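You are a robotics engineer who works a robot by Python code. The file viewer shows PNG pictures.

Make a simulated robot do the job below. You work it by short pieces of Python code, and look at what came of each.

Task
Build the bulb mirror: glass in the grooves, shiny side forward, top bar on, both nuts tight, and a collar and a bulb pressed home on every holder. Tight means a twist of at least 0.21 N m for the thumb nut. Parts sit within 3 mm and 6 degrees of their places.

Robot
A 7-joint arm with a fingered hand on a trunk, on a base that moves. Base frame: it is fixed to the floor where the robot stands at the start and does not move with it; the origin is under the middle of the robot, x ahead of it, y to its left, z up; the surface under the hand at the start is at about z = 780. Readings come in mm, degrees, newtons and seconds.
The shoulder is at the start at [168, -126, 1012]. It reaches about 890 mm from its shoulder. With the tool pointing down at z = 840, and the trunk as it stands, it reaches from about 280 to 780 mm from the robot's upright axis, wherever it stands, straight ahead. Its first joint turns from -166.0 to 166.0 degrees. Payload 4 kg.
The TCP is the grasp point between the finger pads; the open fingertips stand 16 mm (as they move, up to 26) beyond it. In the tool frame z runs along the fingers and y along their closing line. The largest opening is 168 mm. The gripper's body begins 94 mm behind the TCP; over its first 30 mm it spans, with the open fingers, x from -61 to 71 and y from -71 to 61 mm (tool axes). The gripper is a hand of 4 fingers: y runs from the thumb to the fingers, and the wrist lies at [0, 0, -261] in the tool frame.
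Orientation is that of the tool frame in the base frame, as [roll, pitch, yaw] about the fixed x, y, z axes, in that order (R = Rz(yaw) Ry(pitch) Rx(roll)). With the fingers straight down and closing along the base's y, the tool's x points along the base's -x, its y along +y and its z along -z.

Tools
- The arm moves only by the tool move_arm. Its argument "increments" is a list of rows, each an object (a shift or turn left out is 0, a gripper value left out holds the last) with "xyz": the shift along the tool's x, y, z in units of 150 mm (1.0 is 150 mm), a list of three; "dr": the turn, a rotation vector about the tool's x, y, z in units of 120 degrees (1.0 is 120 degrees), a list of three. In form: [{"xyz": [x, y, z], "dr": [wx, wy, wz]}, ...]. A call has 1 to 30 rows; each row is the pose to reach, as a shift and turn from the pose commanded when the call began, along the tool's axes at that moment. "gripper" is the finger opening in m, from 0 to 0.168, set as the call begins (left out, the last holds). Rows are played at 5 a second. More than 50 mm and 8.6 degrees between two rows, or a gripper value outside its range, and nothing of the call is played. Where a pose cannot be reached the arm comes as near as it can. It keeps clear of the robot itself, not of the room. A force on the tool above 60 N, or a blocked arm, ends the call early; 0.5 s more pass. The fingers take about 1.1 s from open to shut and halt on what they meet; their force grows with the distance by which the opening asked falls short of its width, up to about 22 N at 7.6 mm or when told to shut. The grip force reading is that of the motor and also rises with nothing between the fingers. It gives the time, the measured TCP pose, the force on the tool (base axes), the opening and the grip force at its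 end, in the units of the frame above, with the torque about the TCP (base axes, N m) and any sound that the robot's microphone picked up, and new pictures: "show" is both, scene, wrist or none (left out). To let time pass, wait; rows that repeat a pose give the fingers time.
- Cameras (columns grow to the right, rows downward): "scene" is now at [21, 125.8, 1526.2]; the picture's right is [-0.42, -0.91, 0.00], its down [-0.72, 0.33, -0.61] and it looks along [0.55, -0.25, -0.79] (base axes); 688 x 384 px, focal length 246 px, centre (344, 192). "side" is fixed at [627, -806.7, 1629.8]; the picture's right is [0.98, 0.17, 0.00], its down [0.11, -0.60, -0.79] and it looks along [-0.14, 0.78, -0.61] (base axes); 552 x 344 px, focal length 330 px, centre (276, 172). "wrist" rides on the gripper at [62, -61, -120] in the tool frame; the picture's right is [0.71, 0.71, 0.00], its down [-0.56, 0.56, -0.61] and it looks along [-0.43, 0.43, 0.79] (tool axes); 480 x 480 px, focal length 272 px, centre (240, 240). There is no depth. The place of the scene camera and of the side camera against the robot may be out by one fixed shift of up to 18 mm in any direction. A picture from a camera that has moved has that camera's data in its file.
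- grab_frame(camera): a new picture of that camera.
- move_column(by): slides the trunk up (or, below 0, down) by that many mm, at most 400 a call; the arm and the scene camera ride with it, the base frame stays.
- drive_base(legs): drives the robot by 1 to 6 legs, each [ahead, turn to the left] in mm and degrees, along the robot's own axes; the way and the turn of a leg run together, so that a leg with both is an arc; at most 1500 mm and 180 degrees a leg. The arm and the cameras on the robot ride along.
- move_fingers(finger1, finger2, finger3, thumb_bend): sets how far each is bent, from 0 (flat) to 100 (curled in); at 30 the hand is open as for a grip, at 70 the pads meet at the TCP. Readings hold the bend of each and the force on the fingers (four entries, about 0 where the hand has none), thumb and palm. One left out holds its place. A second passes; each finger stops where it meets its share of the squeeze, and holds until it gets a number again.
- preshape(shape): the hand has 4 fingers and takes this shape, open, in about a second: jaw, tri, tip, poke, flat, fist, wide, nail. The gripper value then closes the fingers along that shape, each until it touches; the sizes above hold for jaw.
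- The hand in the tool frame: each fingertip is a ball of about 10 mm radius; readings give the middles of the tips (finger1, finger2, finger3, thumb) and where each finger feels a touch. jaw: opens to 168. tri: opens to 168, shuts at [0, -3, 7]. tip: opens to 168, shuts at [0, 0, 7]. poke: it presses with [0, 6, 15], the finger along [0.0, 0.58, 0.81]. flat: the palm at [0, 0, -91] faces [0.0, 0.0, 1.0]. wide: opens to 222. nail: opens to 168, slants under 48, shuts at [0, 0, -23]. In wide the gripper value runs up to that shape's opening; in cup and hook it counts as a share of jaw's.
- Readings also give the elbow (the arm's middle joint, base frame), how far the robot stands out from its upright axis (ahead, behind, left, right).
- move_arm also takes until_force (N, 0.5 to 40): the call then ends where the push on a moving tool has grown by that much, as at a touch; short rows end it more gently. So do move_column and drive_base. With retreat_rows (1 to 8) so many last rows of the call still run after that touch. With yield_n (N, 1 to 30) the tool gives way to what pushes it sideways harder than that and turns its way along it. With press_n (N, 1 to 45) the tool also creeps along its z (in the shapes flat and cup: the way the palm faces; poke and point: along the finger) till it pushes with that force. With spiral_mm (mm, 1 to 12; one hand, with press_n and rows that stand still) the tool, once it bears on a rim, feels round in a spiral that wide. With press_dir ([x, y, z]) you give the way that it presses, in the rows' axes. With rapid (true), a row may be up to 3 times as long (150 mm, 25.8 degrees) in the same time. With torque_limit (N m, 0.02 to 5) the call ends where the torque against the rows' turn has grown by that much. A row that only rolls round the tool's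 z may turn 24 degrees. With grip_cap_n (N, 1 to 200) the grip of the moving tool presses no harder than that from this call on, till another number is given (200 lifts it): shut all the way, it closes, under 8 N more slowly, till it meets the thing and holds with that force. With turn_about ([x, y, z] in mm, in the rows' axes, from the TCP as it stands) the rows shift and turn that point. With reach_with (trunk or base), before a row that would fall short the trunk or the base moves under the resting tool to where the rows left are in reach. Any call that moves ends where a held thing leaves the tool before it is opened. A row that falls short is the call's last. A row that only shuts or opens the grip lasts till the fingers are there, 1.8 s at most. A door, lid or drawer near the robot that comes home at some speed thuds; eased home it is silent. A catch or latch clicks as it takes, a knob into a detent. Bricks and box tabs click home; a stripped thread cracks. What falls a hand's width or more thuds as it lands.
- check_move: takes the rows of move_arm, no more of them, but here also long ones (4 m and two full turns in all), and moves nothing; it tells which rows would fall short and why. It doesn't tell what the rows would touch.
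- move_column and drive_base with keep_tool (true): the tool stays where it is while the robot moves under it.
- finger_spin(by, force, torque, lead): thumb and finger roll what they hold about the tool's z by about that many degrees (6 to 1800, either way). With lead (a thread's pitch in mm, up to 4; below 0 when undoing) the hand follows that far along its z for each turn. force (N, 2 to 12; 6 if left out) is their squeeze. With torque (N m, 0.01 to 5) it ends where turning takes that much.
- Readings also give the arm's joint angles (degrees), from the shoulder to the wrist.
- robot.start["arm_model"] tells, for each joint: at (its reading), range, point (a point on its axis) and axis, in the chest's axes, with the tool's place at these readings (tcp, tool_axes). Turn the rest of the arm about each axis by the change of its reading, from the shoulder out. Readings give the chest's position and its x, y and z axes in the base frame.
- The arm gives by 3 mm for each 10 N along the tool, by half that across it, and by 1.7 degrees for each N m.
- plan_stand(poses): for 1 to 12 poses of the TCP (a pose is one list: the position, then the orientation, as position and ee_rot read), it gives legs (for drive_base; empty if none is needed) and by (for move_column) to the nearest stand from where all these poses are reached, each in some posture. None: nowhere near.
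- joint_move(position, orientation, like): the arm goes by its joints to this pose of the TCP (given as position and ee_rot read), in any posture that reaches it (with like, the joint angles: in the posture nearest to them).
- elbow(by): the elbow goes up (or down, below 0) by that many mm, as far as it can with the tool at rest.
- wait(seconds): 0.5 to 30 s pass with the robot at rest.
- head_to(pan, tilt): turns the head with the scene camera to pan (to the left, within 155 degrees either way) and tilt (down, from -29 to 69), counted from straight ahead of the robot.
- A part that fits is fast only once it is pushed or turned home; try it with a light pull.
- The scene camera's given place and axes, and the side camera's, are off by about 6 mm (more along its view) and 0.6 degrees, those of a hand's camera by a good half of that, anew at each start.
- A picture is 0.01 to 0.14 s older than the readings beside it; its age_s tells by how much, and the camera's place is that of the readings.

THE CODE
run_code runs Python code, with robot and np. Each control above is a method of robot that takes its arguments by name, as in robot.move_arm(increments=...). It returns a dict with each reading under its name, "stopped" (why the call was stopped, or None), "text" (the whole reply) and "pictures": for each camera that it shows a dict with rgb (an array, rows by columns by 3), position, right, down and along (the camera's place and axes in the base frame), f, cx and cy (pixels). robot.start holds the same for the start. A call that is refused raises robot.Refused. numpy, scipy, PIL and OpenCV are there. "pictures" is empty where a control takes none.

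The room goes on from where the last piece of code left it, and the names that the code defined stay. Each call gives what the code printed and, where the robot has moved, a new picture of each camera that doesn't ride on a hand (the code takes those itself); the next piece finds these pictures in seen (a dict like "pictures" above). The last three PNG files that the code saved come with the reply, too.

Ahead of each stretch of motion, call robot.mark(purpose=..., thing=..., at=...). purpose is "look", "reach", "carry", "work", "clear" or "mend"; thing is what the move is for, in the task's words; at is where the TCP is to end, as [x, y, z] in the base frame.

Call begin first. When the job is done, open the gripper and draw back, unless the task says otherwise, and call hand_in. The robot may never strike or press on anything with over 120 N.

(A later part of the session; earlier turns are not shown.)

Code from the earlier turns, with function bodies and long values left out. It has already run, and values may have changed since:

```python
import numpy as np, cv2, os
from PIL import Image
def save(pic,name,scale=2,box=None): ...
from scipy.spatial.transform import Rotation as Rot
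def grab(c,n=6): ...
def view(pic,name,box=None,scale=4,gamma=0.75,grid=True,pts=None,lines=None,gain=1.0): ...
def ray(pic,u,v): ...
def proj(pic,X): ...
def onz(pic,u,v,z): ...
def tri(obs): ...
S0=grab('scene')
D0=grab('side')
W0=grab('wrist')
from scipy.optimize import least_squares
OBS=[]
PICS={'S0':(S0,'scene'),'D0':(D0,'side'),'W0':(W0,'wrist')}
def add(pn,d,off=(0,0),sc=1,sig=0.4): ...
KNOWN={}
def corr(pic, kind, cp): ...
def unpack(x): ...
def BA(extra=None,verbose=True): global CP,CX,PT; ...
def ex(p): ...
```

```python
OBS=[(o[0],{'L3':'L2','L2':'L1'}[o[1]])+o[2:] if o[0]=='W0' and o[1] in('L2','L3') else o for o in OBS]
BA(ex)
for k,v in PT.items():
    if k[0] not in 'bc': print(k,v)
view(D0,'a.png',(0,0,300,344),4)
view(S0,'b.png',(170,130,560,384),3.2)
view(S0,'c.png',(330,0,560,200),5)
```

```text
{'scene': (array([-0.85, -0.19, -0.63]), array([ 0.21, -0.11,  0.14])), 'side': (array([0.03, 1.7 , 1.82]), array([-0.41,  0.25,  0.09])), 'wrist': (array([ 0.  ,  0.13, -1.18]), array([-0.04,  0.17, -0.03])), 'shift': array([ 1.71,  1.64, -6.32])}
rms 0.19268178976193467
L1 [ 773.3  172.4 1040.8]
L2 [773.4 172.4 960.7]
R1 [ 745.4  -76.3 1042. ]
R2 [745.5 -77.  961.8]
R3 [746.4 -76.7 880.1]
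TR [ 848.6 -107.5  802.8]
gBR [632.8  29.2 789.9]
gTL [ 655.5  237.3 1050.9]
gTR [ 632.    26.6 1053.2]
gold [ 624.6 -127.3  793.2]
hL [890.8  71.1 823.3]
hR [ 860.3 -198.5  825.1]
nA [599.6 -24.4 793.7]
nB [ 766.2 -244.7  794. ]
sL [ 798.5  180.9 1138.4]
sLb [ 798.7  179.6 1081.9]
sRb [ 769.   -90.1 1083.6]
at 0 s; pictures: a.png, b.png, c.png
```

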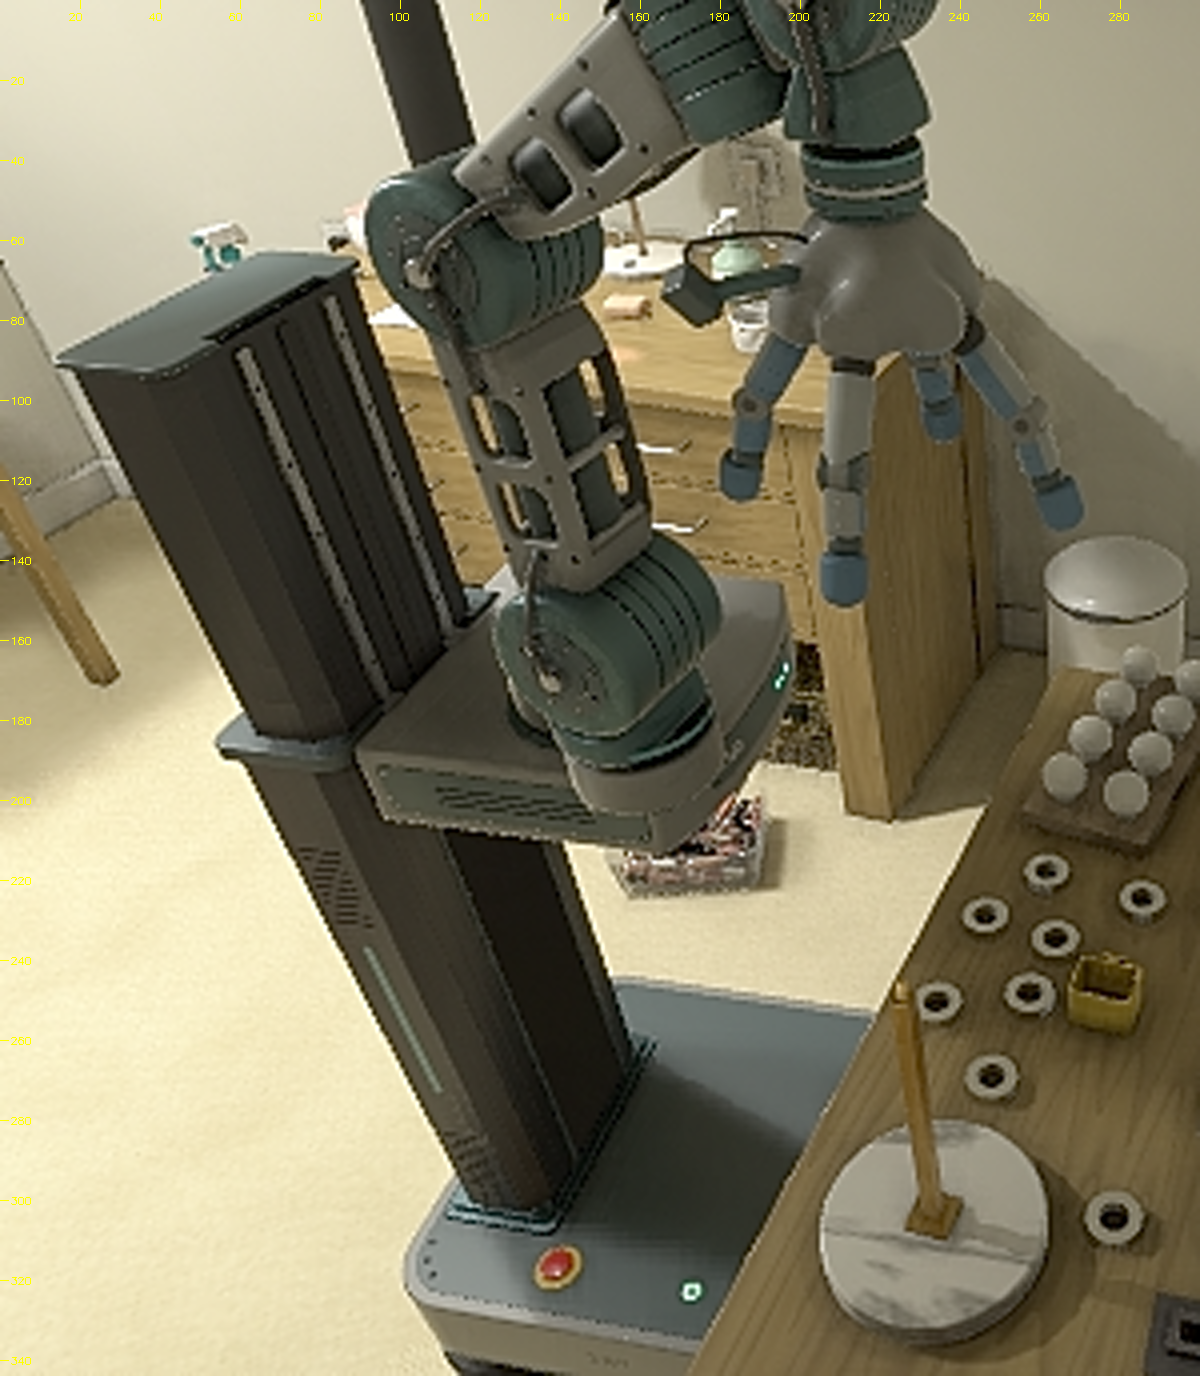

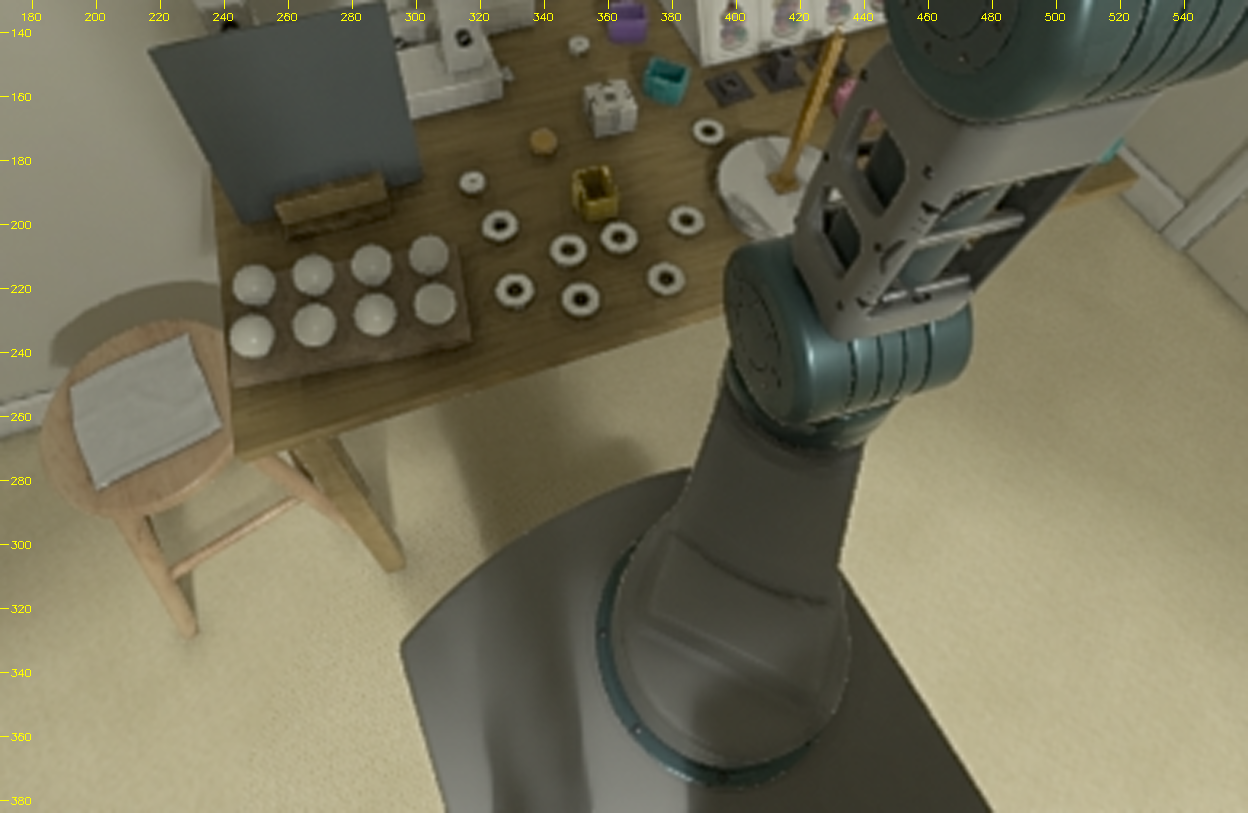

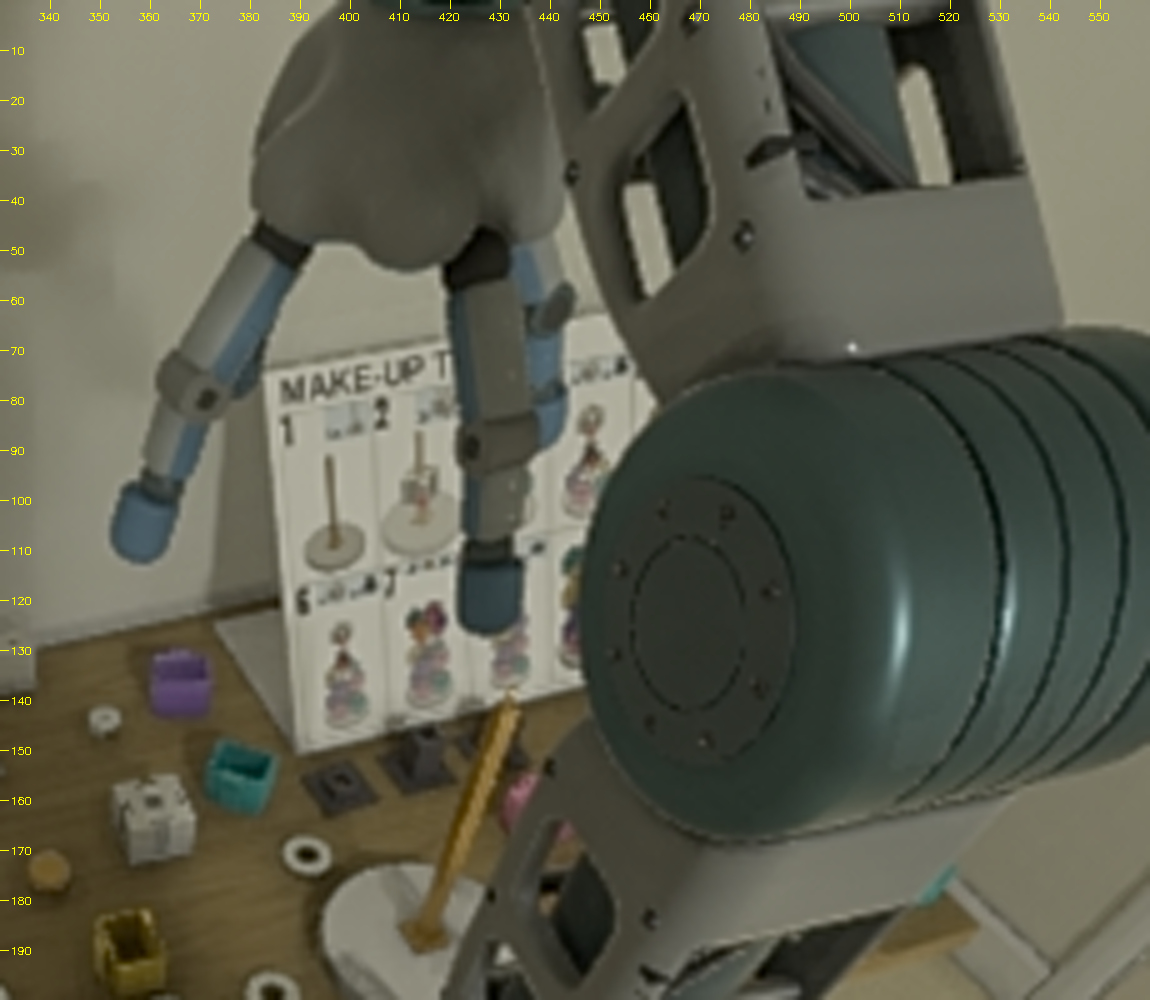

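```python
def C(n): return corr(PICS[n][0],PICS[n][1],CP)
s,d,w=C('S0'),C('D0'),C('W0')
print('table FL',tri([(s,170+236/3.2,130+454/3.2),(d,210+378/7,150+115/7),(w,90+1238/4.5,50+794/4.5)]))
print('front edge',onz(s,170+720/3.2,130+310/3.2,780),onz(w,90+740/4.5,50,780),onz(d,690/4,344,780), onz(s,170+1135/3.2,130+178/3.2,780))
print('back L',tri([(d,300+620/6,100+538/6),(w,80+655/5,150+800/5)]))
print('back edge',onz(d,300+620/6,100+538/6,780),onz(d,300+630/6,100+1125/6,780),onz(s,205+1060/8,65+515/8,780),onz(s,205+1200/8,65+487/8,780),onz(s,330+215/5,620/5,780))
print('leg foot',onz(s,170+392/3.2,130+568/3.2,0), 'stool feet',onz(s,170+188/3.2,130+636/3.2,0))
print('chest corner FL',tri([(s,170+402/3.2,130+648/3.2),(d,785/4,587/4)]))
print('chest FR bottom', onz(d,660/4,850/4,860),onz(d,660/4,850/4,880),onz(d,660/4,815/4,915))
print('tower top',tri([(s,330+510/5,695/5),(d,902/4,988/4),(w,150/2,15/2)]),'base',tri([(s,330+427/5,935/5),(d,933/4,1215/4)]))
print('board TL',tri([(s,330+265/5,370/5),(d,300+630/6,100+1128/6)]),'BL',onz(s,330+298/5,752/5,780), 'back',onz(s,330+215/5,622/5,780))
for z in (200,250,300): print('base corner',onz(w,342,106,z), onz(d,620/4,978/4,z),onz(d,410/4,1270/4,z))
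print('purple',onz(s,330+181/5,668/5,815),'teal',onz(s,330+240/5,762/5,815),'yellow',onz(s,330+125/5,935/5,815))
print('frame base corners top', tri([(s,205+973/8,65+715/8),(d,300+272/6,100+872/6),(w,80+397/5,150+335/5)]), 'bottom', tri([(s,205+976/8,65+762/8),(d,300+263/6,100+918/6),(w,80+413/5,150+295/5)]))
print('back corner top',tri([(d,300+452/6,100+908/6),(w,80+277/5,150+422/5)]))
print('bar corners', [onz(d,300+u/6,100+v/6,824) for u,v in [(535,632),(590,640),(592,1078),(523,1066)]], onz(d,300+507/6,100+1118/6,780),onz(d,300+575/6,100+1132/6,780))
print(robot.plan_stand(poses=[[783,46,1340,180,0,180]])['text'])
```

```text
table FL (array([392.5, 295.1, 779.1]), [array([0.6, 0.1]), array([ 0.8, -0.3]), array([ 0.8, -0.5])])
front edge [ 334.  -204.4  780. ] [ 340.9 -189.8  780. ] [ 311.2 -467.9  780. ] [ 279.4 -756.9  780. ]
back L (array([956.5, 248.9, 769.1]), [array([-0.1,  0.2]), array([0. , 0.3])])
back edge [952.9 236.7 780. ] [ 901.8 -205.7  780. ] [ 898.5 -237.6  780. ] [ 887.3 -324.5  780. ] [ 863.7 -409.9  780. ]
leg foot [457. 259.   0.] stool feet [499.2 608.4   0. ]
chest corner FL (array([145.8, 190.1, 917.3]), [array([-0.7, -0.5]), array([-0.4,  0.2])])
chest FR bottom [ 145.6 -111.7  860. ] [ 158.3 -129.9  880. ] [ 164.1 -125.9  915. ]
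tower top (array([ 436. , -349.1, 1034.3]), [array([-0.1,  0.3]), array([-0.1, -0.2]), array([-1.3,  0.1])]) base (array([ 436.6, -352.2,  805.4]), [array([-0., -0.]), array([-0.1,  0. ])])
board TL (array([ 814.1, -398.7, 1049.1]), [array([-0., -0.]), array([-0.1,  0.1])]) BL [ 670. -386.  780.] back [ 860.9 -408.4  780. ]
base corner [224.1 224.7 200. ] [-221.1  248.6  200. ] [-263.8 -179.8  200. ]
base corner [228.9 205.2 250. ] [-191.2  211.5  250. ] [-232.4 -201.8  250. ]
base corner [233.8 185.7 300. ] [-161.3  174.5  300. ] [-201.  -223.8  300. ]
purple [ 776.4 -324.   815. ] teal [ 649.2 -311.9  815. ] yellow [ 524.1 -144.2  815. ]
frame base corners top (array([ 726.8, -113. ,  817.4]), [array([-0.3, -0.2]), array([-0.4,  0.2]), array([-0.1, -0. ])]) bottom (array([ 727.1, -113.5,  781.8]), [array([-0.1,  0.1]), array([-0.2,  0.1]), array([-0.2,  0.2])])
back corner top (array([ 815.4, -123.4,  818.1]), [array([-0.6,  0.7]), array([-0. ,  1.1])])
bar corners [array([876.4,  87.5, 824. ]), array([907.1,  86. , 824. ]), array([ 873.5, -214.7,  824. ]), array([ 842.6, -213.6,  824. ])] [ 844.2 -211.9  780. ] [ 875.5 -214.1  780. ]
legs: None
by: None
at 0 s; pictures: scene, side
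```

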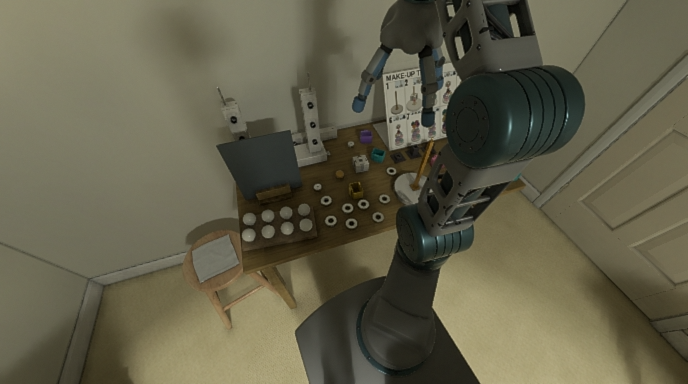

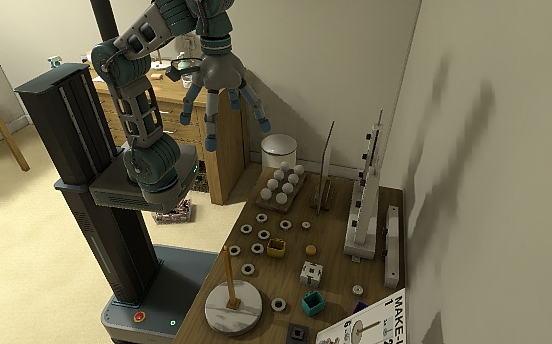

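```python
AM=robot.start['arm_model']
Q0=np.array(AM['at']); RNG=np.array(AM['range']); AP=np.array(AM['point']); AX=np.array(AM['axis']); AX/=np.linalg.norm(AX,axis=1)[:,None]
T0p=np.array(AM['tcp']); T0R=np.array(AM['tool_axes']).T
U_,_,V_=np.linalg.svd(T0R); T0R=U_@V_
def rotm(ax,deg):
    a=np.radians(deg); K=np.array([[0,-ax[2],ax[1]],[ax[2],0,-ax[0]],[-ax[1],ax[0],0]])
    return np.eye(3)+np.sin(a)*K+(1-np.cos(a))*K@K
def Rz(d): return rotm([0,0,1],d)
def Ry(d): return rotm([0,1,0],d)
def Rx(d): return rotm([1,0,0],d)
def fk(q,st):
    # st=(chest x,y,z,heading)
    R=Rz(st[3]); t=np.array(st[:3],float); pts=[];axs=[]
    for i in range(7):
        pts.append(R@AP[i]+t); axs.append(R@AX[i])
        Ri=rotm(AX[i],q[i]-Q0[i]); t=t+R@(AP[i]-Ri@AP[i]); R=R@Ri
    return R@T0p+t,R@T0R,np.array(pts),np.array(axs)
def ik(p,R,st,q0=None,margin=2,it=60):
    q=np.array(Q0 if q0 is None else q0,float); lo=RNG[:,0]+margin; hi=RNG[:,1]-margin
    q=np.clip(q,lo,hi)
    for k in range(it):
        P_,R_,pts,axs=fk(q,st)
        e=np.concatenate([p-P_,200*Rot.from_matrix(R@R_.T).as_rotvec()])
        if np.linalg.norm(e)<0.1: break
        J=np.concatenate([np.cross(axs,P_-pts).T,200*axs.T])
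        free=np.ones(7,bool)
        for _ in range(3):
            Jf=J*free
            dq=np.degrees(Jf.T@np.linalg.solve(Jf@Jf.T+(15 if k<it-20 else 5)**2*np.eye(6),e))
            b=((q<=lo+1e-6)&(dq<0))|((q>=hi-1e-6)&(dq>0))
            if not b.any(): break
            free&=~b
        m=np.abs(dq).max()
        if m>20: dq*=20/m
        q=np.clip(q+dq,lo,hi)
    return q,np.linalg.norm(e)
rng=np.random.default_rng(0)
def ikm(p,R,st,n=8):
    best=None
    for i in range(n):
        q0=np.array([rng.uniform(-90,90),rng.uniform(-100,100),10,70,0,rng.uniform(-60,100),rng.uniform(-150,150)])
        q,e=ik(p,R,st,q0)
        mg=np.min(np.minimum(q-RNG[:,0],RNG[:,1]-q))
        sc=(e if e>0.5 else 0)-mg*0.01
        if best is None or sc<best[0]: best=(sc,q,e)
    return best[1],best[2]
MO=np.array([783.8,44.8,0]); MA=-6.3
def M(u,v,z): return MO+Rz(MA)@np.array([u,v,z],float)
def toM(p): return Rz(MA).T@(np.array(p,float)-MO)
RD=np.diag([-1.,1,-1])  # tool down
def rpy(R): return Rot.from_matrix(R).as_euler('xyz',degrees=True)
def fromrpy(e): return Rot.from_euler('xyz',e,degrees=True).as_matrix()
def pose(p,R): return [float(x) for x in list(p)+list(rpy(R))]
for k in ['gTL','gTR','gBR','hL','hR','TR','nA','nB','L1','R3']+['c%d'%i for i in range(1,9)]+['b%d'%i for i in range(1,9)]: print(k,toM(PT[k]))
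import time;t=time.time()
for dx in (120,160,200,240):
  st=(dx,0,1106,0)
  for th in (20,25,30,35,40,50):
    out=[]
    for spin in (45,135,225,315):
        R=Rz(MA)@Rx(th)@Rz(spin)@RD
        q,e=ikm(M(0,0,1337),R,st,3); out.append(round(e))
    print(dx,th,out,q)
print(time.time()-t)
```

```text
gTL [-148.6  177.3 1050.9]
gTR [-148.9  -34.8 1053.2]
gBR [-148.4  -32.1  789.9]
hL [103.5  37.9 823.3]
hR [ 102.7 -233.4  825.1]
TR [  81.2 -144.3  802.8]
nA [-175.5  -89.   793.7]
nB [  14.3 -289.7  794. ]
L1 [ -24.4  125.6 1040.8]
R3 [ -23.9 -124.9  880.1]
c1 [-243.9 -102.9  789.3]
c2 [-331.9  -95.1  789.3]
c3 [-301.  -166.2  789.3]
c4 [-365.3 -158.4  789.3]
c5 [-303.5 -226.   789.3]
c6 [-370.3 -254.9  789.3]
c7 [-305.4 -307.9  789.3]
c8 [-187.5 -391.5  789.3]
b1 [-282.3  -16.   823.7]
b2 [-274.9   43.8  823.7]
b3 [-267.7  103.7  823.7]
b4 [-260.8  163.   823.7]
b5 [-342.1   -8.7  823.7]
b6 [-335.2   50.8  823.7]
b7 [-327.8  110.7  823.7]
b8 [-320.6  170.2  823.7]
120 20 [94, 88, 92, 87] [ 16.3 -29.6  19.5  30.3  33.3 113.  -51.6]
120 25 [93, 103, 97, 103] [ 23.2 -41.3  18.4  32.3  42.9 113.  -54.9]
120 30 [95, 160, 90, 85] [ 10.  -20.5  17.9  33.9  55.9 113.  -73.1]
120 35 [148, 88, 117, 141] [ 40.1 -38.4  15.7  53.4 -82.   50.   55.8]
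120 40 [111, 129, 107, 116] [ 29.8 -16.1   9.9  65.5 -82.   40.9  44.7]
120 50 [112, 102, 136, 149] [  26.8  -47.9   14.8   43.4   82.   113.  -101.8]
160 20 [76, 75, 72, 79] [ 21.6 -39.   14.   37.4  34.3 113.  -49. ]
160 25 [149, 93, 82, 158] [ 24.8 -25.4  -0.3  70.5 -82.   60.   54.1]
160 30 [84, 79, 80, 86] [ 15.8 -31.3  10.5  43.6  58.1 113.  -71.4]
160 35 [140, 76, 96, 83] [ 18.7 -34.5  12.3  41.5  66.4 113.  -77.7]
160 40 [112, 85, 92, 96] [ 24.3 -44.1  11.9  43.6  77.1 113.  -83.8]
160 50 [103, 116, 118, 112] [ 70.2 -68.2  30.4  39.3 -82.   37.   59.2]
200 20 [70, 61, 72, 91] [ 30.2 -55.9   8.9  44.6  35.8 113.  -43.1]
200 25 [77, 72, 69, 66] [ 29.5 -50.3  12.1  39.8  43.7 113.  -53.9]
200 30 [75, 81, 73, 72] [ 34.7 -57.6  13.8  38.1  52.9 113.  -59.6]
200 35 [135, 80, 97, 83] [ 24.4 -45.6   6.6  49.1  68.8 113.  -76.1]
200 40 [137, 131, 84, 99] [ 53.8 -49.3  12.8  57.8 -82.   46.   53.7]
200 50 [97, 108, 95, 99] [ 60.3 -55.4  16.3  59.3 -82.   36.8  52.4]
240 20 [75, 55, 62, 52] [ 16.5 -33.9   0.4  54.   39.3 113.  -54.3]
240 25 [64, 82, 54, 76] [ 37.4 -65.5   7.7  46.3  46.2 113.  -50.1]
240 30 [66, 63, 79, 65] [ 24.2 -46.1   1.5  53.8  59.2 113.  -67.4]
240 35 [89, 74, 75, 70] [ 43.6 -70.9  11.6  41.6  64.2 113.  -66. ]
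240 40 [74, 80, 96, 98] [ 51.1 -82.7  13.8  42.2  76.3 113.  -76.8]
240 50 [123, 126, 99, 181] [  58.4  -94.1   15.9   45.2   77.2  113.  -102.1]
13.794358968734741
at 0 s; pictures: none, as the robot has not moved
```

```python
from scipy.optimize import minimize
# max TCP height above M(0,v0) with tool z in the plane u=0, for shoulder place (us,vs); J1 fixed
def maxh(us,vs,v0=0,thr=(-80,80),mg=2,phi=0):
    sh=M(us,vs,0); st=(sh[0]-226,sh[1],1106,0)
    n=Rz(MA)@np.array([1,0,0.]); vv=Rz(MA)@np.array([0,1.,0]); tgt=M(0,v0,0)
    best=None
    def g(x): return fk(np.r_[0,x,0],st)
    def con(x):
        P_,R_,_,_=g(x); return np.r_[(P_[:2]-tgt[:2])/100,R_[:,2]@n-np.sin(np.radians(phi))]
    def ine(x):
        P_,R_,_,_=g(x); th=np.degrees(np.arctan2(R_[:,2]@vv,-R_[2,2])); return np.array([th-thr[0],thr[1]-th])/50
    a=-np.degrees(np.arctan2(tgt[1]-sh[1],tgt[0]-sh[0]))
    for x0 in ([a,10,50,0,100],[a+20,10,50,40,100],[a-20,10,50,-60,60]):
        r=minimize(lambda x:-g(x*50)[0][2]/100,np.array(x0)/50,constraints=[{'type':'eq','fun':lambda x:con(x*50)},{'type':'ineq','fun':lambda x:ine(x*50)}],bounds=[((l+mg)/50,(h-mg)/50) for l,h in RNG[1:6]],method='SLSQP')
        if r.success and (best is None or r.fun<best.fun): best=r
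    if best is None: return None
    P_,R_,_,_=g(best.x*50)
    return P_[2],np.degrees(np.arctan2(R_[:,2]@vv,-R_[2,2])),best.x*50
print(fk(np.r_[0,0,0,90,0,0,0],(0,0,1106,0))[2])
for thr in [(-35,35),(-50,50)]:
  print(thr)
  for us in (-350,-300,-250,-200,-150):
    row=[]
    for vs in (-450,-350,-250,-150,0):
        r=maxh(us,vs,thr=thr); row.append('None' if r is None else '%4.0f/%3.0f'%r[:2])
    print(us,row)
```

```text
[[  60.     0.   946.3]
 [ 226.    -0.  1026.3]
 [ 226.    -0.  1106.1]
 [ 262.     0.1 1368.3]
 [ 473.5    0.  1404.3]
 [ 548.4    0.  1404.3]
 [ 618.4    0.  1404.3]]
(-35, 35)
-350 ['1102/ 35', '1182/ 26', '1221/ 18', '1233/ 11', '1235/ -0']
-300 ['1154/ 35', '1241/ 29', '1256/ 20', '1255/ 12', '1250/ -0']
-250 ['1218/ 35', '1291/ 34', '1285/ 23', '1269/ 14', '1255/ -0']
-200 ['1279/ 35', '1335/ 35', '1314/ 28', '1279/ 16', '1250/ -0']
-150 ['1314/ 35', '1367/ 35', '1352/ 35', '1287/ 20', '1236/  0']
(-50, 50)
-350 ['1190/ 50', '1207/ 50', '1221/ 18', '1233/ 11', '1235/ -0']
-300 ['1240/ 50', '1241/ 29', '1256/ 20', '1255/ 12', '1250/ -0']
-250 ['1278/ 50', '1291/ 34', '1285/ 23', '1269/ 14', '1255/ -0']
-200 ['1307/ 50', '1344/ 41', '1314/ 28', '1279/ 16', '1250/ -0']
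-150 ['1352/ 49', '1411/ 50', '1352/ 36', '1287/ 20', '1236/  0']
at 0 s; pictures: none, as the robot has not moved
```

```python
def onplane(pic,u,v,p0,n):
    o,dd=ray(pic,u,v); return o+dd*((np.array(p0)-o)@n)/(dd@n)
view(D0,'a.png',(80,130,210,230),9,gamma=0.6)
view(D0,'b.png',(155,20,285,160),8,gamma=0.7)
view(S0,'c.png',(225,240,330,345),9,gamma=0.6)
for u,v in [(402,648),(450,590),(520,528),(600,487),(690,468),(445,810),(840,570),(992,810)]:
    print(onz(s,170+u/3.2,130+v/3.2,917))
for u,v in [(362,750),(375,820),(650,815),(660,850),(650,790)]:
    print([onplane(d,u/4,v/4,[0,y,0],np.array([0,1,0])) for y in (-150,-190)])
```

```text
[144.4 189.1 917. ]
[164.5 147.6 917. ]
[182.1  86.8 917. ]
[184.1  20.4 917. ]
[168.1 -48.6 917. ]
[ 51.  191.9 917. ]
[  61.  -108.2  917. ]
[ -87.1 -108.6  917. ]
[array([ -52.6, -150. ,  969.8]), array([ -11. , -190. , 1009.6])]
[array([ -69.7, -150. ,  894.3]), array([ -27. , -190. ,  938.7])]
[array([ 172.4, -150. ,  938.8]), array([ 200.2, -190. ,  980.5])]
[array([ 172.3, -150. ,  902.1]), array([ 200.2, -190. ,  946. ])]
[array([ 178.2, -150. ,  964.9]), array([ 205.7, -190. , 1005. ])]
at 0 s; pictures: a.png, b.png, c.png
```

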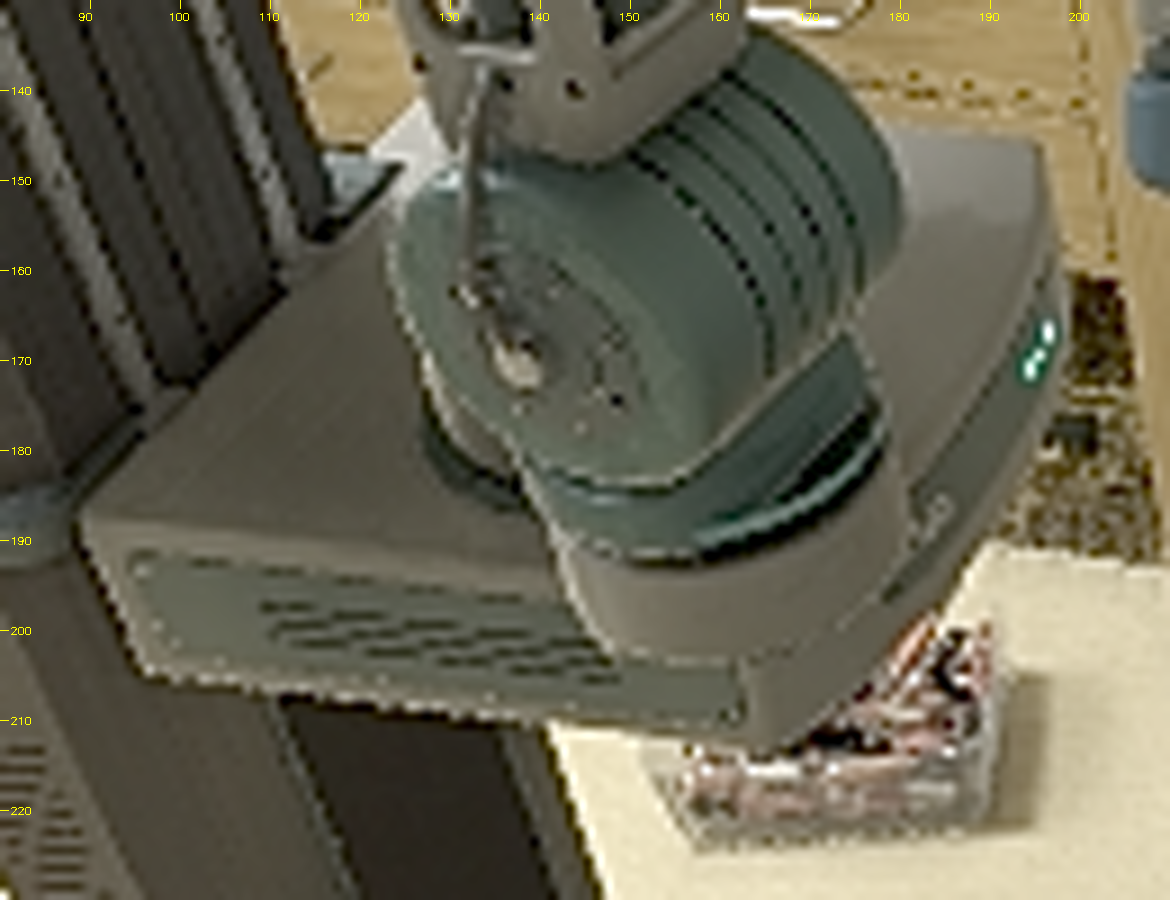

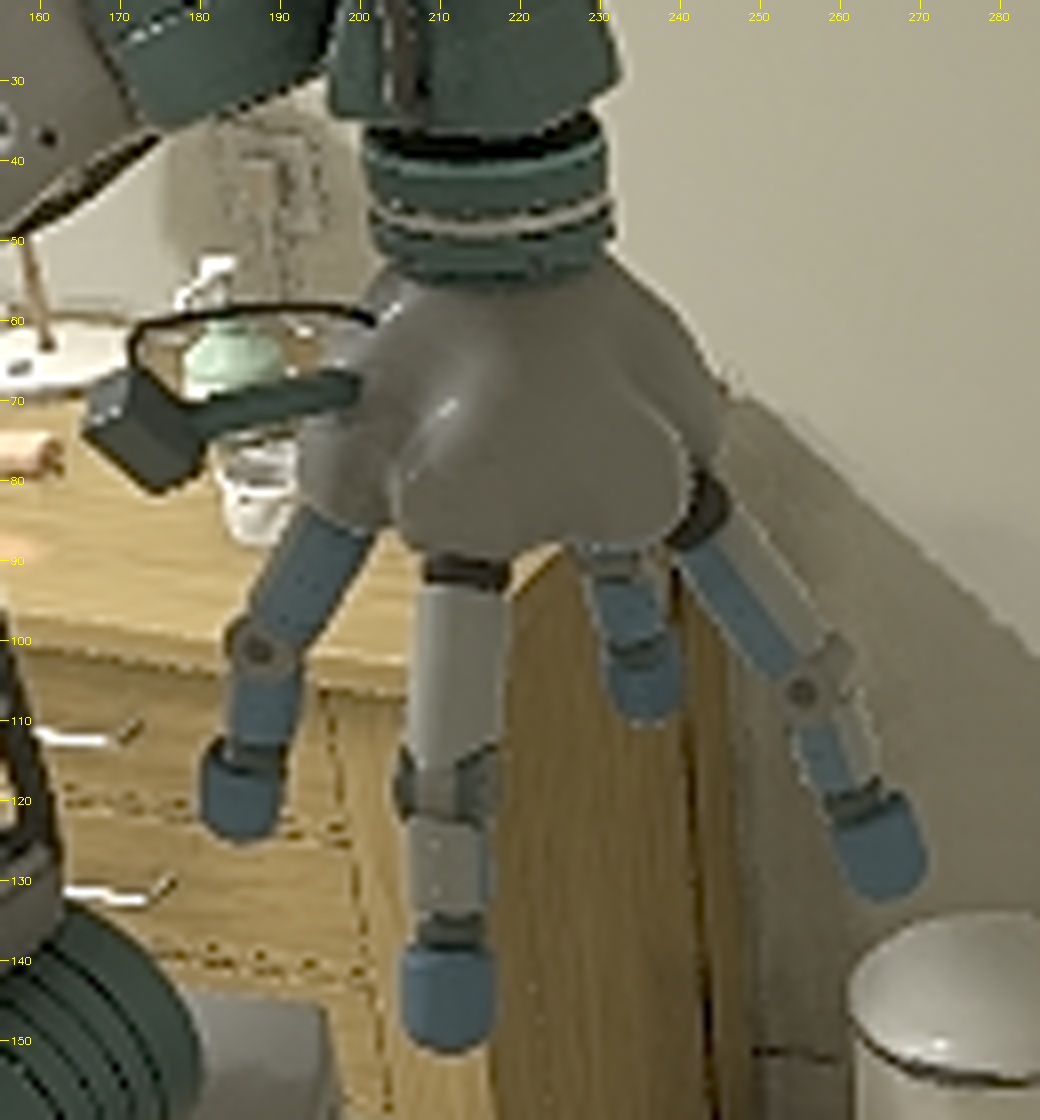

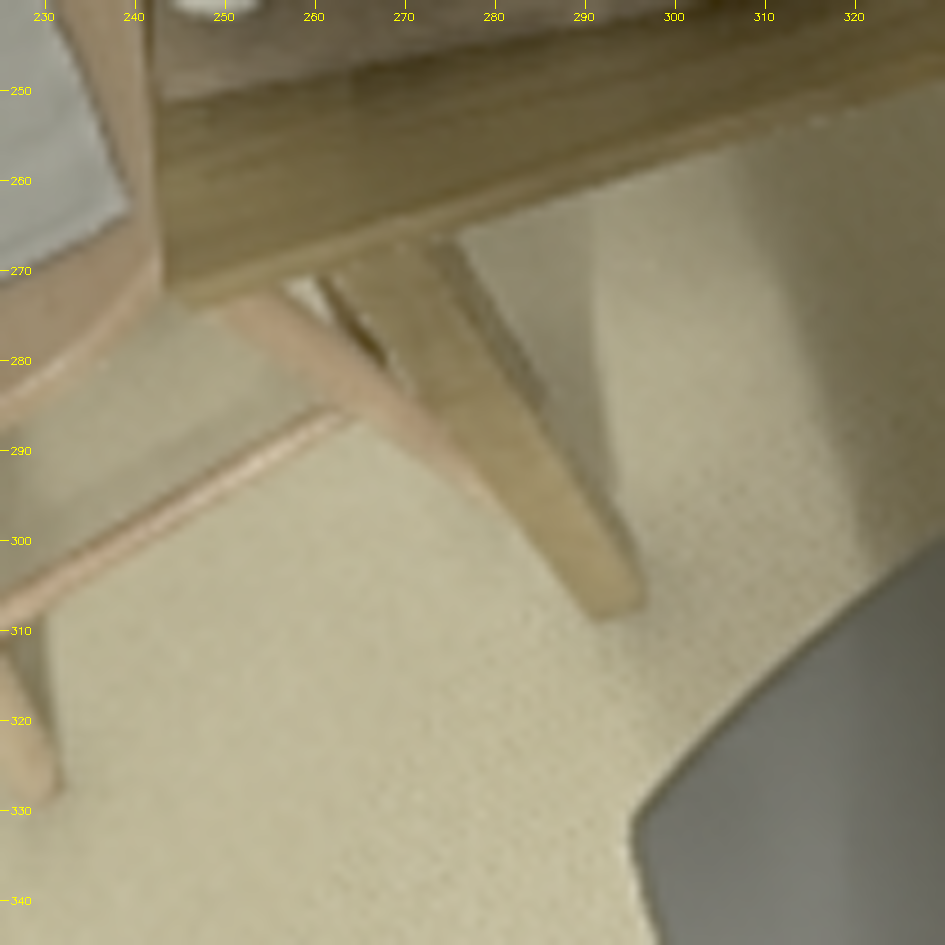

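```python
from scipy.optimize import fsolve
def arcs(legs,st=(0,0,0),n=10):
    x,y,h=st; out=[(x,y,h)]
    for sd,t in legs:
        for i in range(n*10):
            hm=np.radians(h+t/n/20); x+=sd/n/10*np.cos(hm); y+=sd/n/10*np.sin(hm); h+=t/n/10
            if i%10==9: out.append((x,y,h))
    return np.array(out)
tg=(255,-110,6)
def mk(x): r,a=x; return [[r*np.radians(a),-a],[r*np.radians(a+tg[2]),a+tg[2]]]
sol=fsolve(lambda x:arcs(mk(x),(-2.6,-0.3,0))[-1,:2]-tg[:2],[160,45]); LEGS=mk(sol); print(LEGS)
path=arcs(LEGS,(-2.6,-0.3,0))
chest=np.array([(144,189),(164,148),(182,87),(184,20),(168,-49),(144,-108)])
base=np.array([(255,267),(255,-267),(-255,-267),(-255,267)])
L=[]
for x,y,h in path[::2]:
    R=Rz(h)[:2,:2]; cc=chest@R.T+[x,y]; bb=base@R.T+[x,y]; sh=R@[171,-126]+[x,y]
    print(np.round([x,y,h]),'bulb',np.linalg.norm(cc-[442,74],axis=1).min().round(),'FL',bb[0],'FR',bb[1],'sh-pole',np.linalg.norm(sh-[436,-350]).round())
for z in (0,250):
    for i in range(4): L.append((proj(s,[*bb[i],z]),proj(s,[*bb[(i+1)%4],z])))
view(S0,'a.png',None,2,lines=L)
print('wall foot',[toM(onz(s,u,v,0)) for u,v in [(104,287),(180,271)]], toM(onz(s,523,188,0)))
print('cam',proj(d,W0['position']),proj(d,[399.5,-167.9,1365]))
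for uv in [(165,74),(172,66),(175,82),(181,73)]:
    o,dd=ray(d,*uv); X=onplane(d,*uv,[399.5,-167.9,0],np.array([1,-1,0.])); print(X-[399.5,-167.9,1245.1])
view(S0,'b.png',(70,200,250,340),6)
```

```text
[[np.float64(136.74878220824388), np.float64(-49.29391337150892)], [np.float64(153.39369102418087), np.float64(55.29391337150892)]]
[-3. -0.  0.] bulb 263.0 FL [252.4 266.7] FR [ 252.4 -267.3] sh-pole 349.0
[ 25.  -3. -10.] bulb 224.0 FL [321.6 216.7] FR [ 230.1 -309.4] sh-pole 328.0
[ 51. -10. -20.] bulb 187.0 FL [381.2 155.7] FR [ 201. -347.] sh-pole 313.0
[ 76. -21. -30.] bulb 148.0 FL [429.4  85.3] FR [ 165.8 -379.1] sh-pole 305.0
[ 98. -36. -39.] bulb 126.0 FL [464.9   7.8] FR [ 125.7 -404.7] sh-pole 305.0
[118. -56. -49.] bulb 145.0 FL [486.6 -74.8] FR [  81.8 -423. ] sh-pole 313.0
[140. -77. -38.] bulb 116.0 FL [505.6 -24.9] FR [ 175.1 -444.3] sh-pole 249.0
[166. -93. -27.] bulb 90.0 FL [514.6  27.7] FR [ 270.7 -447.3] sh-pole 188.0
[ 194. -105.  -16.] bulb 68.0 FL [513.4  81.1] FR [ 365.1 -431.9] sh-pole 136.0
[ 224. -110.   -5.] bulb 58.0 FL [501.9 133.2] FR [ 454.8 -398.7] sh-pole 112.0
[ 255. -110.    6.] bulb 44.0 FL [480.7 182.2] FR [ 536.5 -348.9] sh-pole 133.0
wall foot [array([ 124.7, 1234.4,   -0. ]), array([ 84.8, 805.6,   0. ])] [  -57.8 -1718.9     0. ]
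cam [178.7  81.9] [218.8  72. ]
[-78.  -78.  140.4]
[-66.7 -66.7 152.2]
[-66.8 -66.8 120.9]
[-56.3 -56.3 135.5]
at 0 s; pictures: a.png, b.png
```

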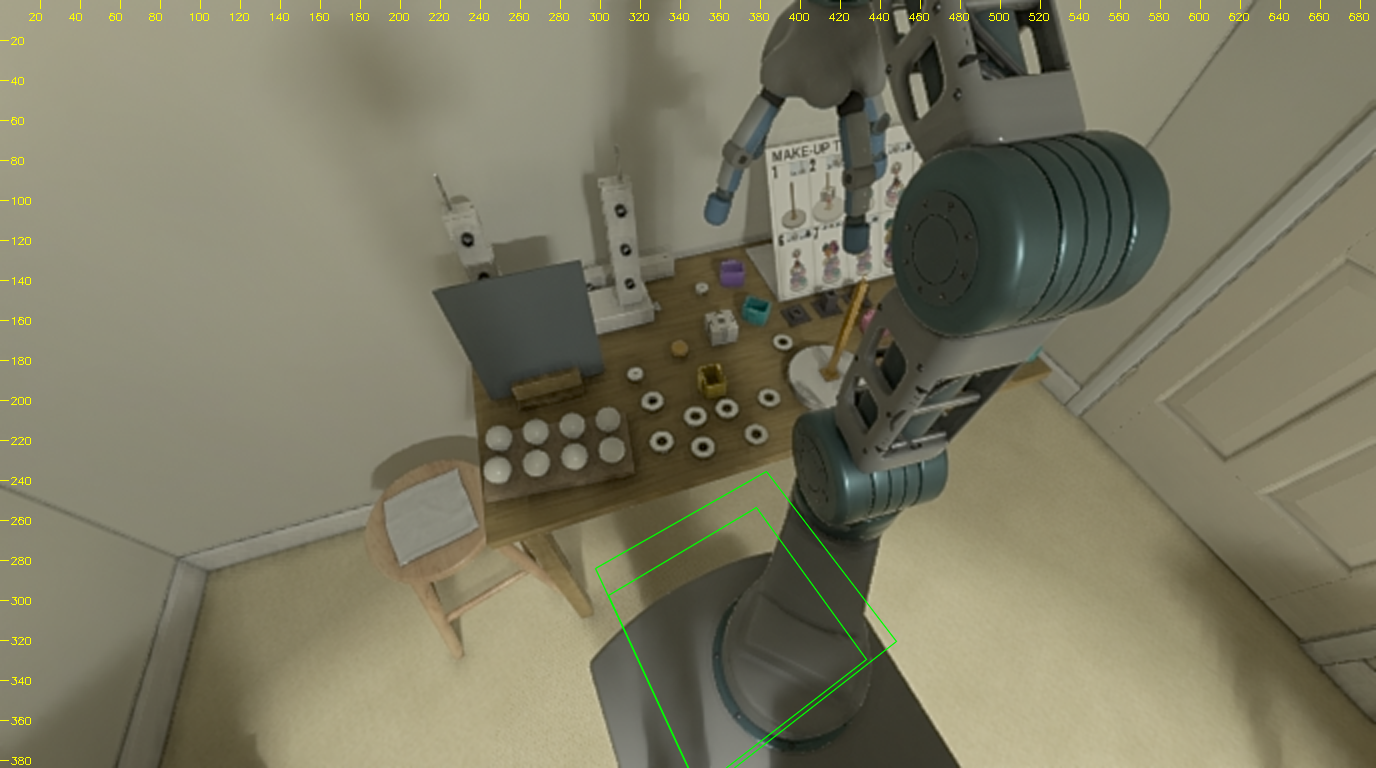

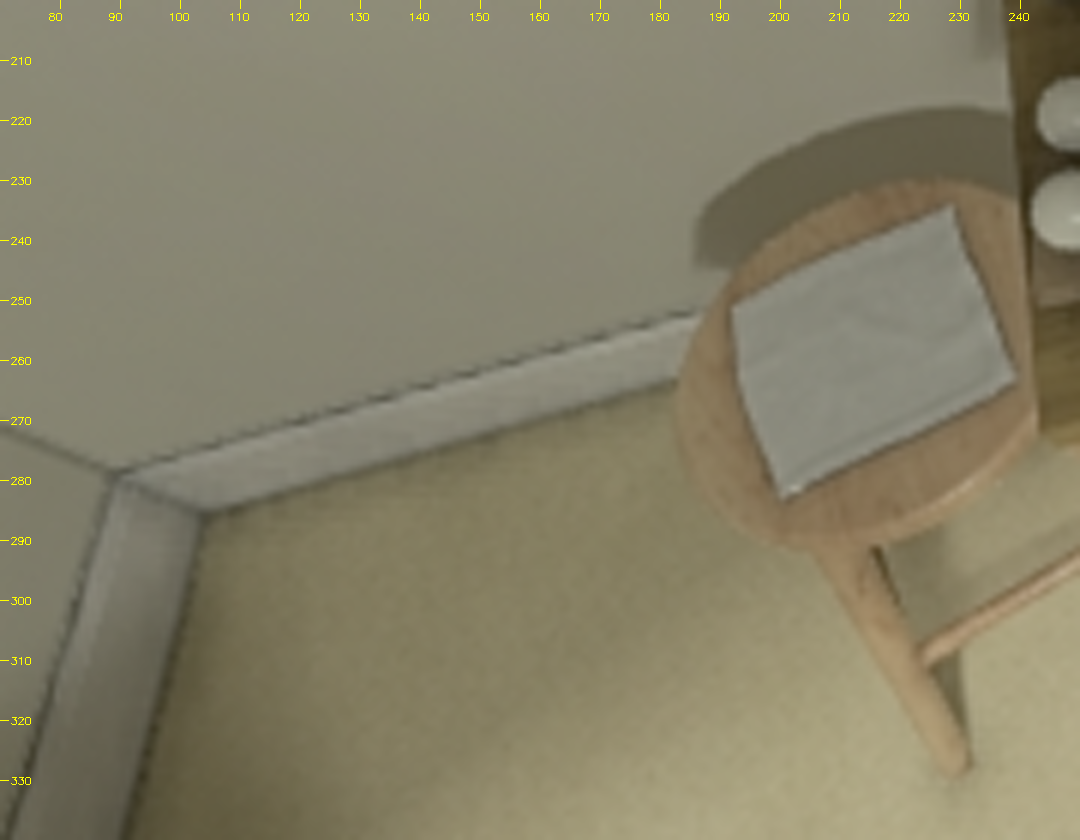

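```python
from scipy.spatial.transform import Slerp
ST=dict(robot.start); LOG=[]
def upd(r,show=True):
    global ST
    if 'position' in r: ST=r
    LOG.append({k:v for k,v in r.items() if k!='pictures'})
    if show: rep(r)
    return r
def cur(): return np.array(ST['position'],float),fromrpy(ST['ee_rot'])
def stand():
    c=ST['chest position']; return (c[0],c[1],c[2],ST['robot x, y, heading'][2])
def rep(r=None):
    r=r or ST
    p=np.array(r['position'])
    print('t',r['clock'],'M',toM(p),'rpy',r['ee_rot'],'F',r['wrist_force'],'T',r['wrist_torque'],'w',r['width'],'gf',r['gripper_force'],'stop',r['stopped'])
    print('   q',r['joint angles'],'chest',r['chest position'],'ff',r.get('finger forces'))
    std=['stopped','text','clock','position','ee_rot','wrist_force','wrist_torque','width','gripper_force','shape','bend','finger forces','fingertips','joint angles','elbow','trunk travel left (down, up)','robot x, y, heading','stands out','chest position','chest axes','head pan, tilt','pictures','arm_model']
    ex={k:v for k,v in r.items() if k not in std}
    if ex: print('   extra',ex)
    oth=[l for l in r['text'].split('\n') if l.split(':')[0] not in r]
    if oth: print('   text',oth)
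def RM(al,lean=0,side=0):
    # tool down, camera at azimuth al (mirror frame); lean>0: tool points toward +u; side>0: tool points toward +v
    return Rz(MA)@Ry(-lean)@Rx(side)@Rz(al-225)@RD
def mkpath(wps,v=40,w=7.5,blend=2.0,start=None):
    # wps: (p,R[,v[,w]]); returns poses, one per row
    p0,R0=start or cur()
    Ps=[p0];Rs=[R0];T=[0]
    for wp in wps:
        p=np.array(wp[0],float);R=wp[1]; vv=wp[2] if len(wp)>2 else v; ww=wp[3] if len(wp)>3 else w
        a=np.degrees(Rot.from_matrix(R@Rs[-1].T).magnitude())
        T.append(T[-1]+max(np.linalg.norm(p-Ps[-1])/vv,a/ww,0.05)); Ps.append(p);Rs.append(R)
    T=np.array(T);Ps=np.array(Ps); sl=Slerp(T,Rot.from_matrix(np.array(Rs)))
    tot=T[-1]+blend; n=max(1,int(np.ceil(tot-1e-6))); out=[]
    for i in range(1,n+1):
        ts=np.clip(i*tot/n-np.linspace(0,blend,15),0,T[-1])
        out.append((np.array([np.interp(ts,T,Ps[:,k]).mean() for k in range(3)]),sl(ts).mean().as_matrix()))
    out[-1]=(Ps[-1],Rs[-1])
    return out
def torows(ps,start=None):
    p0,R0=start or cur(); rows=[]; prev=np.zeros(3)
    for p,R in ps:
        rv=Rot.from_matrix(R0.T@R).as_rotvec(); a=np.linalg.norm(rv)
        if a>1e-6:
            alt=rv*(a-2*np.pi)/a
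            if np.linalg.norm(alt-prev)<np.linalg.norm(rv-prev): rv=alt
        prev=rv
        rows.append({'xyz':[float(x) for x in R0.T@(p-p0)/150],'dr':[float(x) for x in np.degrees(rv)/120]})
    return rows
def play(ps,hold=0,show_=True,**kw):
    ps=list(ps)+[ps[-1]]*hold
    nch=int(np.ceil(len(ps)/30)); k=int(np.ceil(len(ps)/nch))
    for i in range(0,len(ps),k):
        r=upd(robot.move_arm(increments=torows(ps[i:i+k]),**kw),show=False)
        if r['stopped']: break
    if show_: rep(r)
    return r
def go(wps,v=40,w=7.5,blend=2.0,hold=0,**kw): return play(mkpath(wps,v,w,blend),hold,**kw)
def chk(ps):
    if len(ps)>30: ps=[ps[int(round(i))] for i in np.linspace(0,len(ps)-1,30)]
    r=robot.check_move(increments=torows(ps)); print(r['text']); return r
def mark(purpose,thing,at): robot.mark(purpose=purpose,thing=thing,at=[float(x) for x in at])
mark('reach','glass',[672,-235,1259])
r=upd(robot.move_column(by=14))
r=upd(robot.drive_base(legs=[[float(a),float(b)] for a,b in LEGS]))
print(r['text'])
```

```text
t 0.8 M [-358.7 -253.3 1257.3] rpy [-179.9, 0.0, -179.9] F [-0.1, -0.1, 0.5] T [0.02, 0.01, -0.02] w 168.0 gf 0.1 stop None
   q [49.0, -38.6, -10.4, 75.9, -0.2, 114.4, -100.2] chest [0.4, -1.1, 1102.6] ff [0.1, 0.1, 0.1, 0.0, 0.0, 0.0]
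t 5.9 M [ -85.4 -297.5 1258.6] rpy [-179.8, 0.0, -175.1] F [0.2, -0.7, -0.4] T [0.01, 0.0, 0.01] w 168.0 gf 0.1 stop None
   q [48.9, -38.5, -10.4, 75.8, -0.3, 114.5, -100.1] chest [256.0, -110.0, 1103.5] ff [0.0, 0.0, 0.1, 0.0, 0.1, 0.0]
clock: 5.9
position: [666.3, -241.5, 1258.6]
ee_rot: [-179.8, 0.0, -175.1]
wrist_force: [0.2, -0.7, -0.4]
wrist_torque: [0.01, 0.0, 0.01]
width: 168.0
gripper_force: 0.1
shape: jaw
bend: [30.0, 30.0, 30.0, 30.0]
finger forces: [0.0, 0.0, 0.1, 0.0, 0.1, 0.0]
fingertips: [[92.6, 0.1, 7.4], [0.6, 92.9, 7.2], [-93.3, 0.1, 7.2], [0.0, -93.6, 6.5]]
joint angles: [48.9, -38.5, -10.4, 75.8, -0.3, 114.5, -100.1]
elbow: [421.8, -217.4, 1367.5]
trunk travel left (down, up): [-588.0, 2.0]
robot x, y, heading: [254.0, -107.3, 4.8]
stands out: [504.0, 262.0, 267.0, 273.0]
chest position: [256.0, -110.0, 1103.5]
chest axes: [[0.9964, 0.0853, 0.0001], [-0.0853, 0.9964, 0.0001], [-0.0001, -0.0002, 1.0]]
head pan, tilt: [-24.6, 52.5]
at 6 s; pictures: scene, side
```

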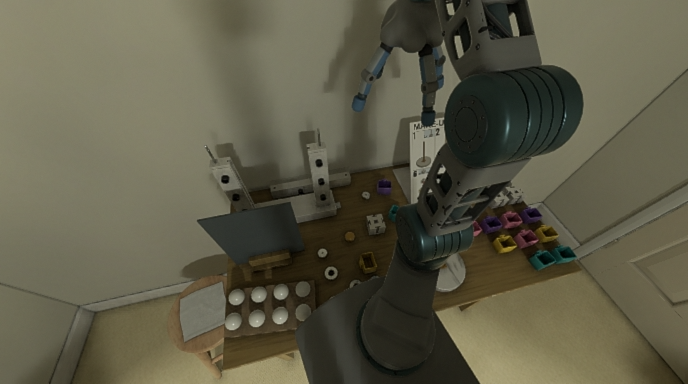

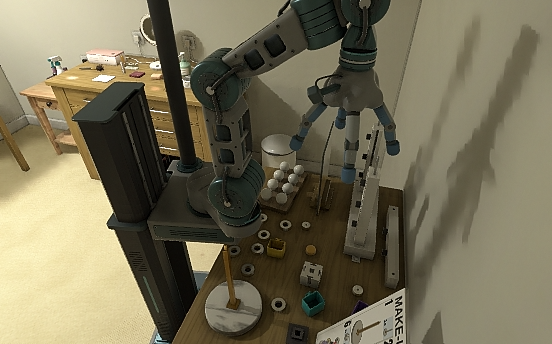

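```python
S1=grab('scene');D1=grab('side');W1=grab('wrist')
PICS.update(S1=(S1,'scene'),D1=(D1,'side'),W1=(W1,'wrist'))
def pp(n,keys=None):
    c=C(n); return [proj(c,PT[k]) for k in (keys or PT)]
view(S1,'a.png',(190,120,400,290),6,pts=pp('S1'))
view(W1,'b.png',None,2.6,pts=pp('W1'))
```

```text
at 6 s; pictures: a.png, b.png
```

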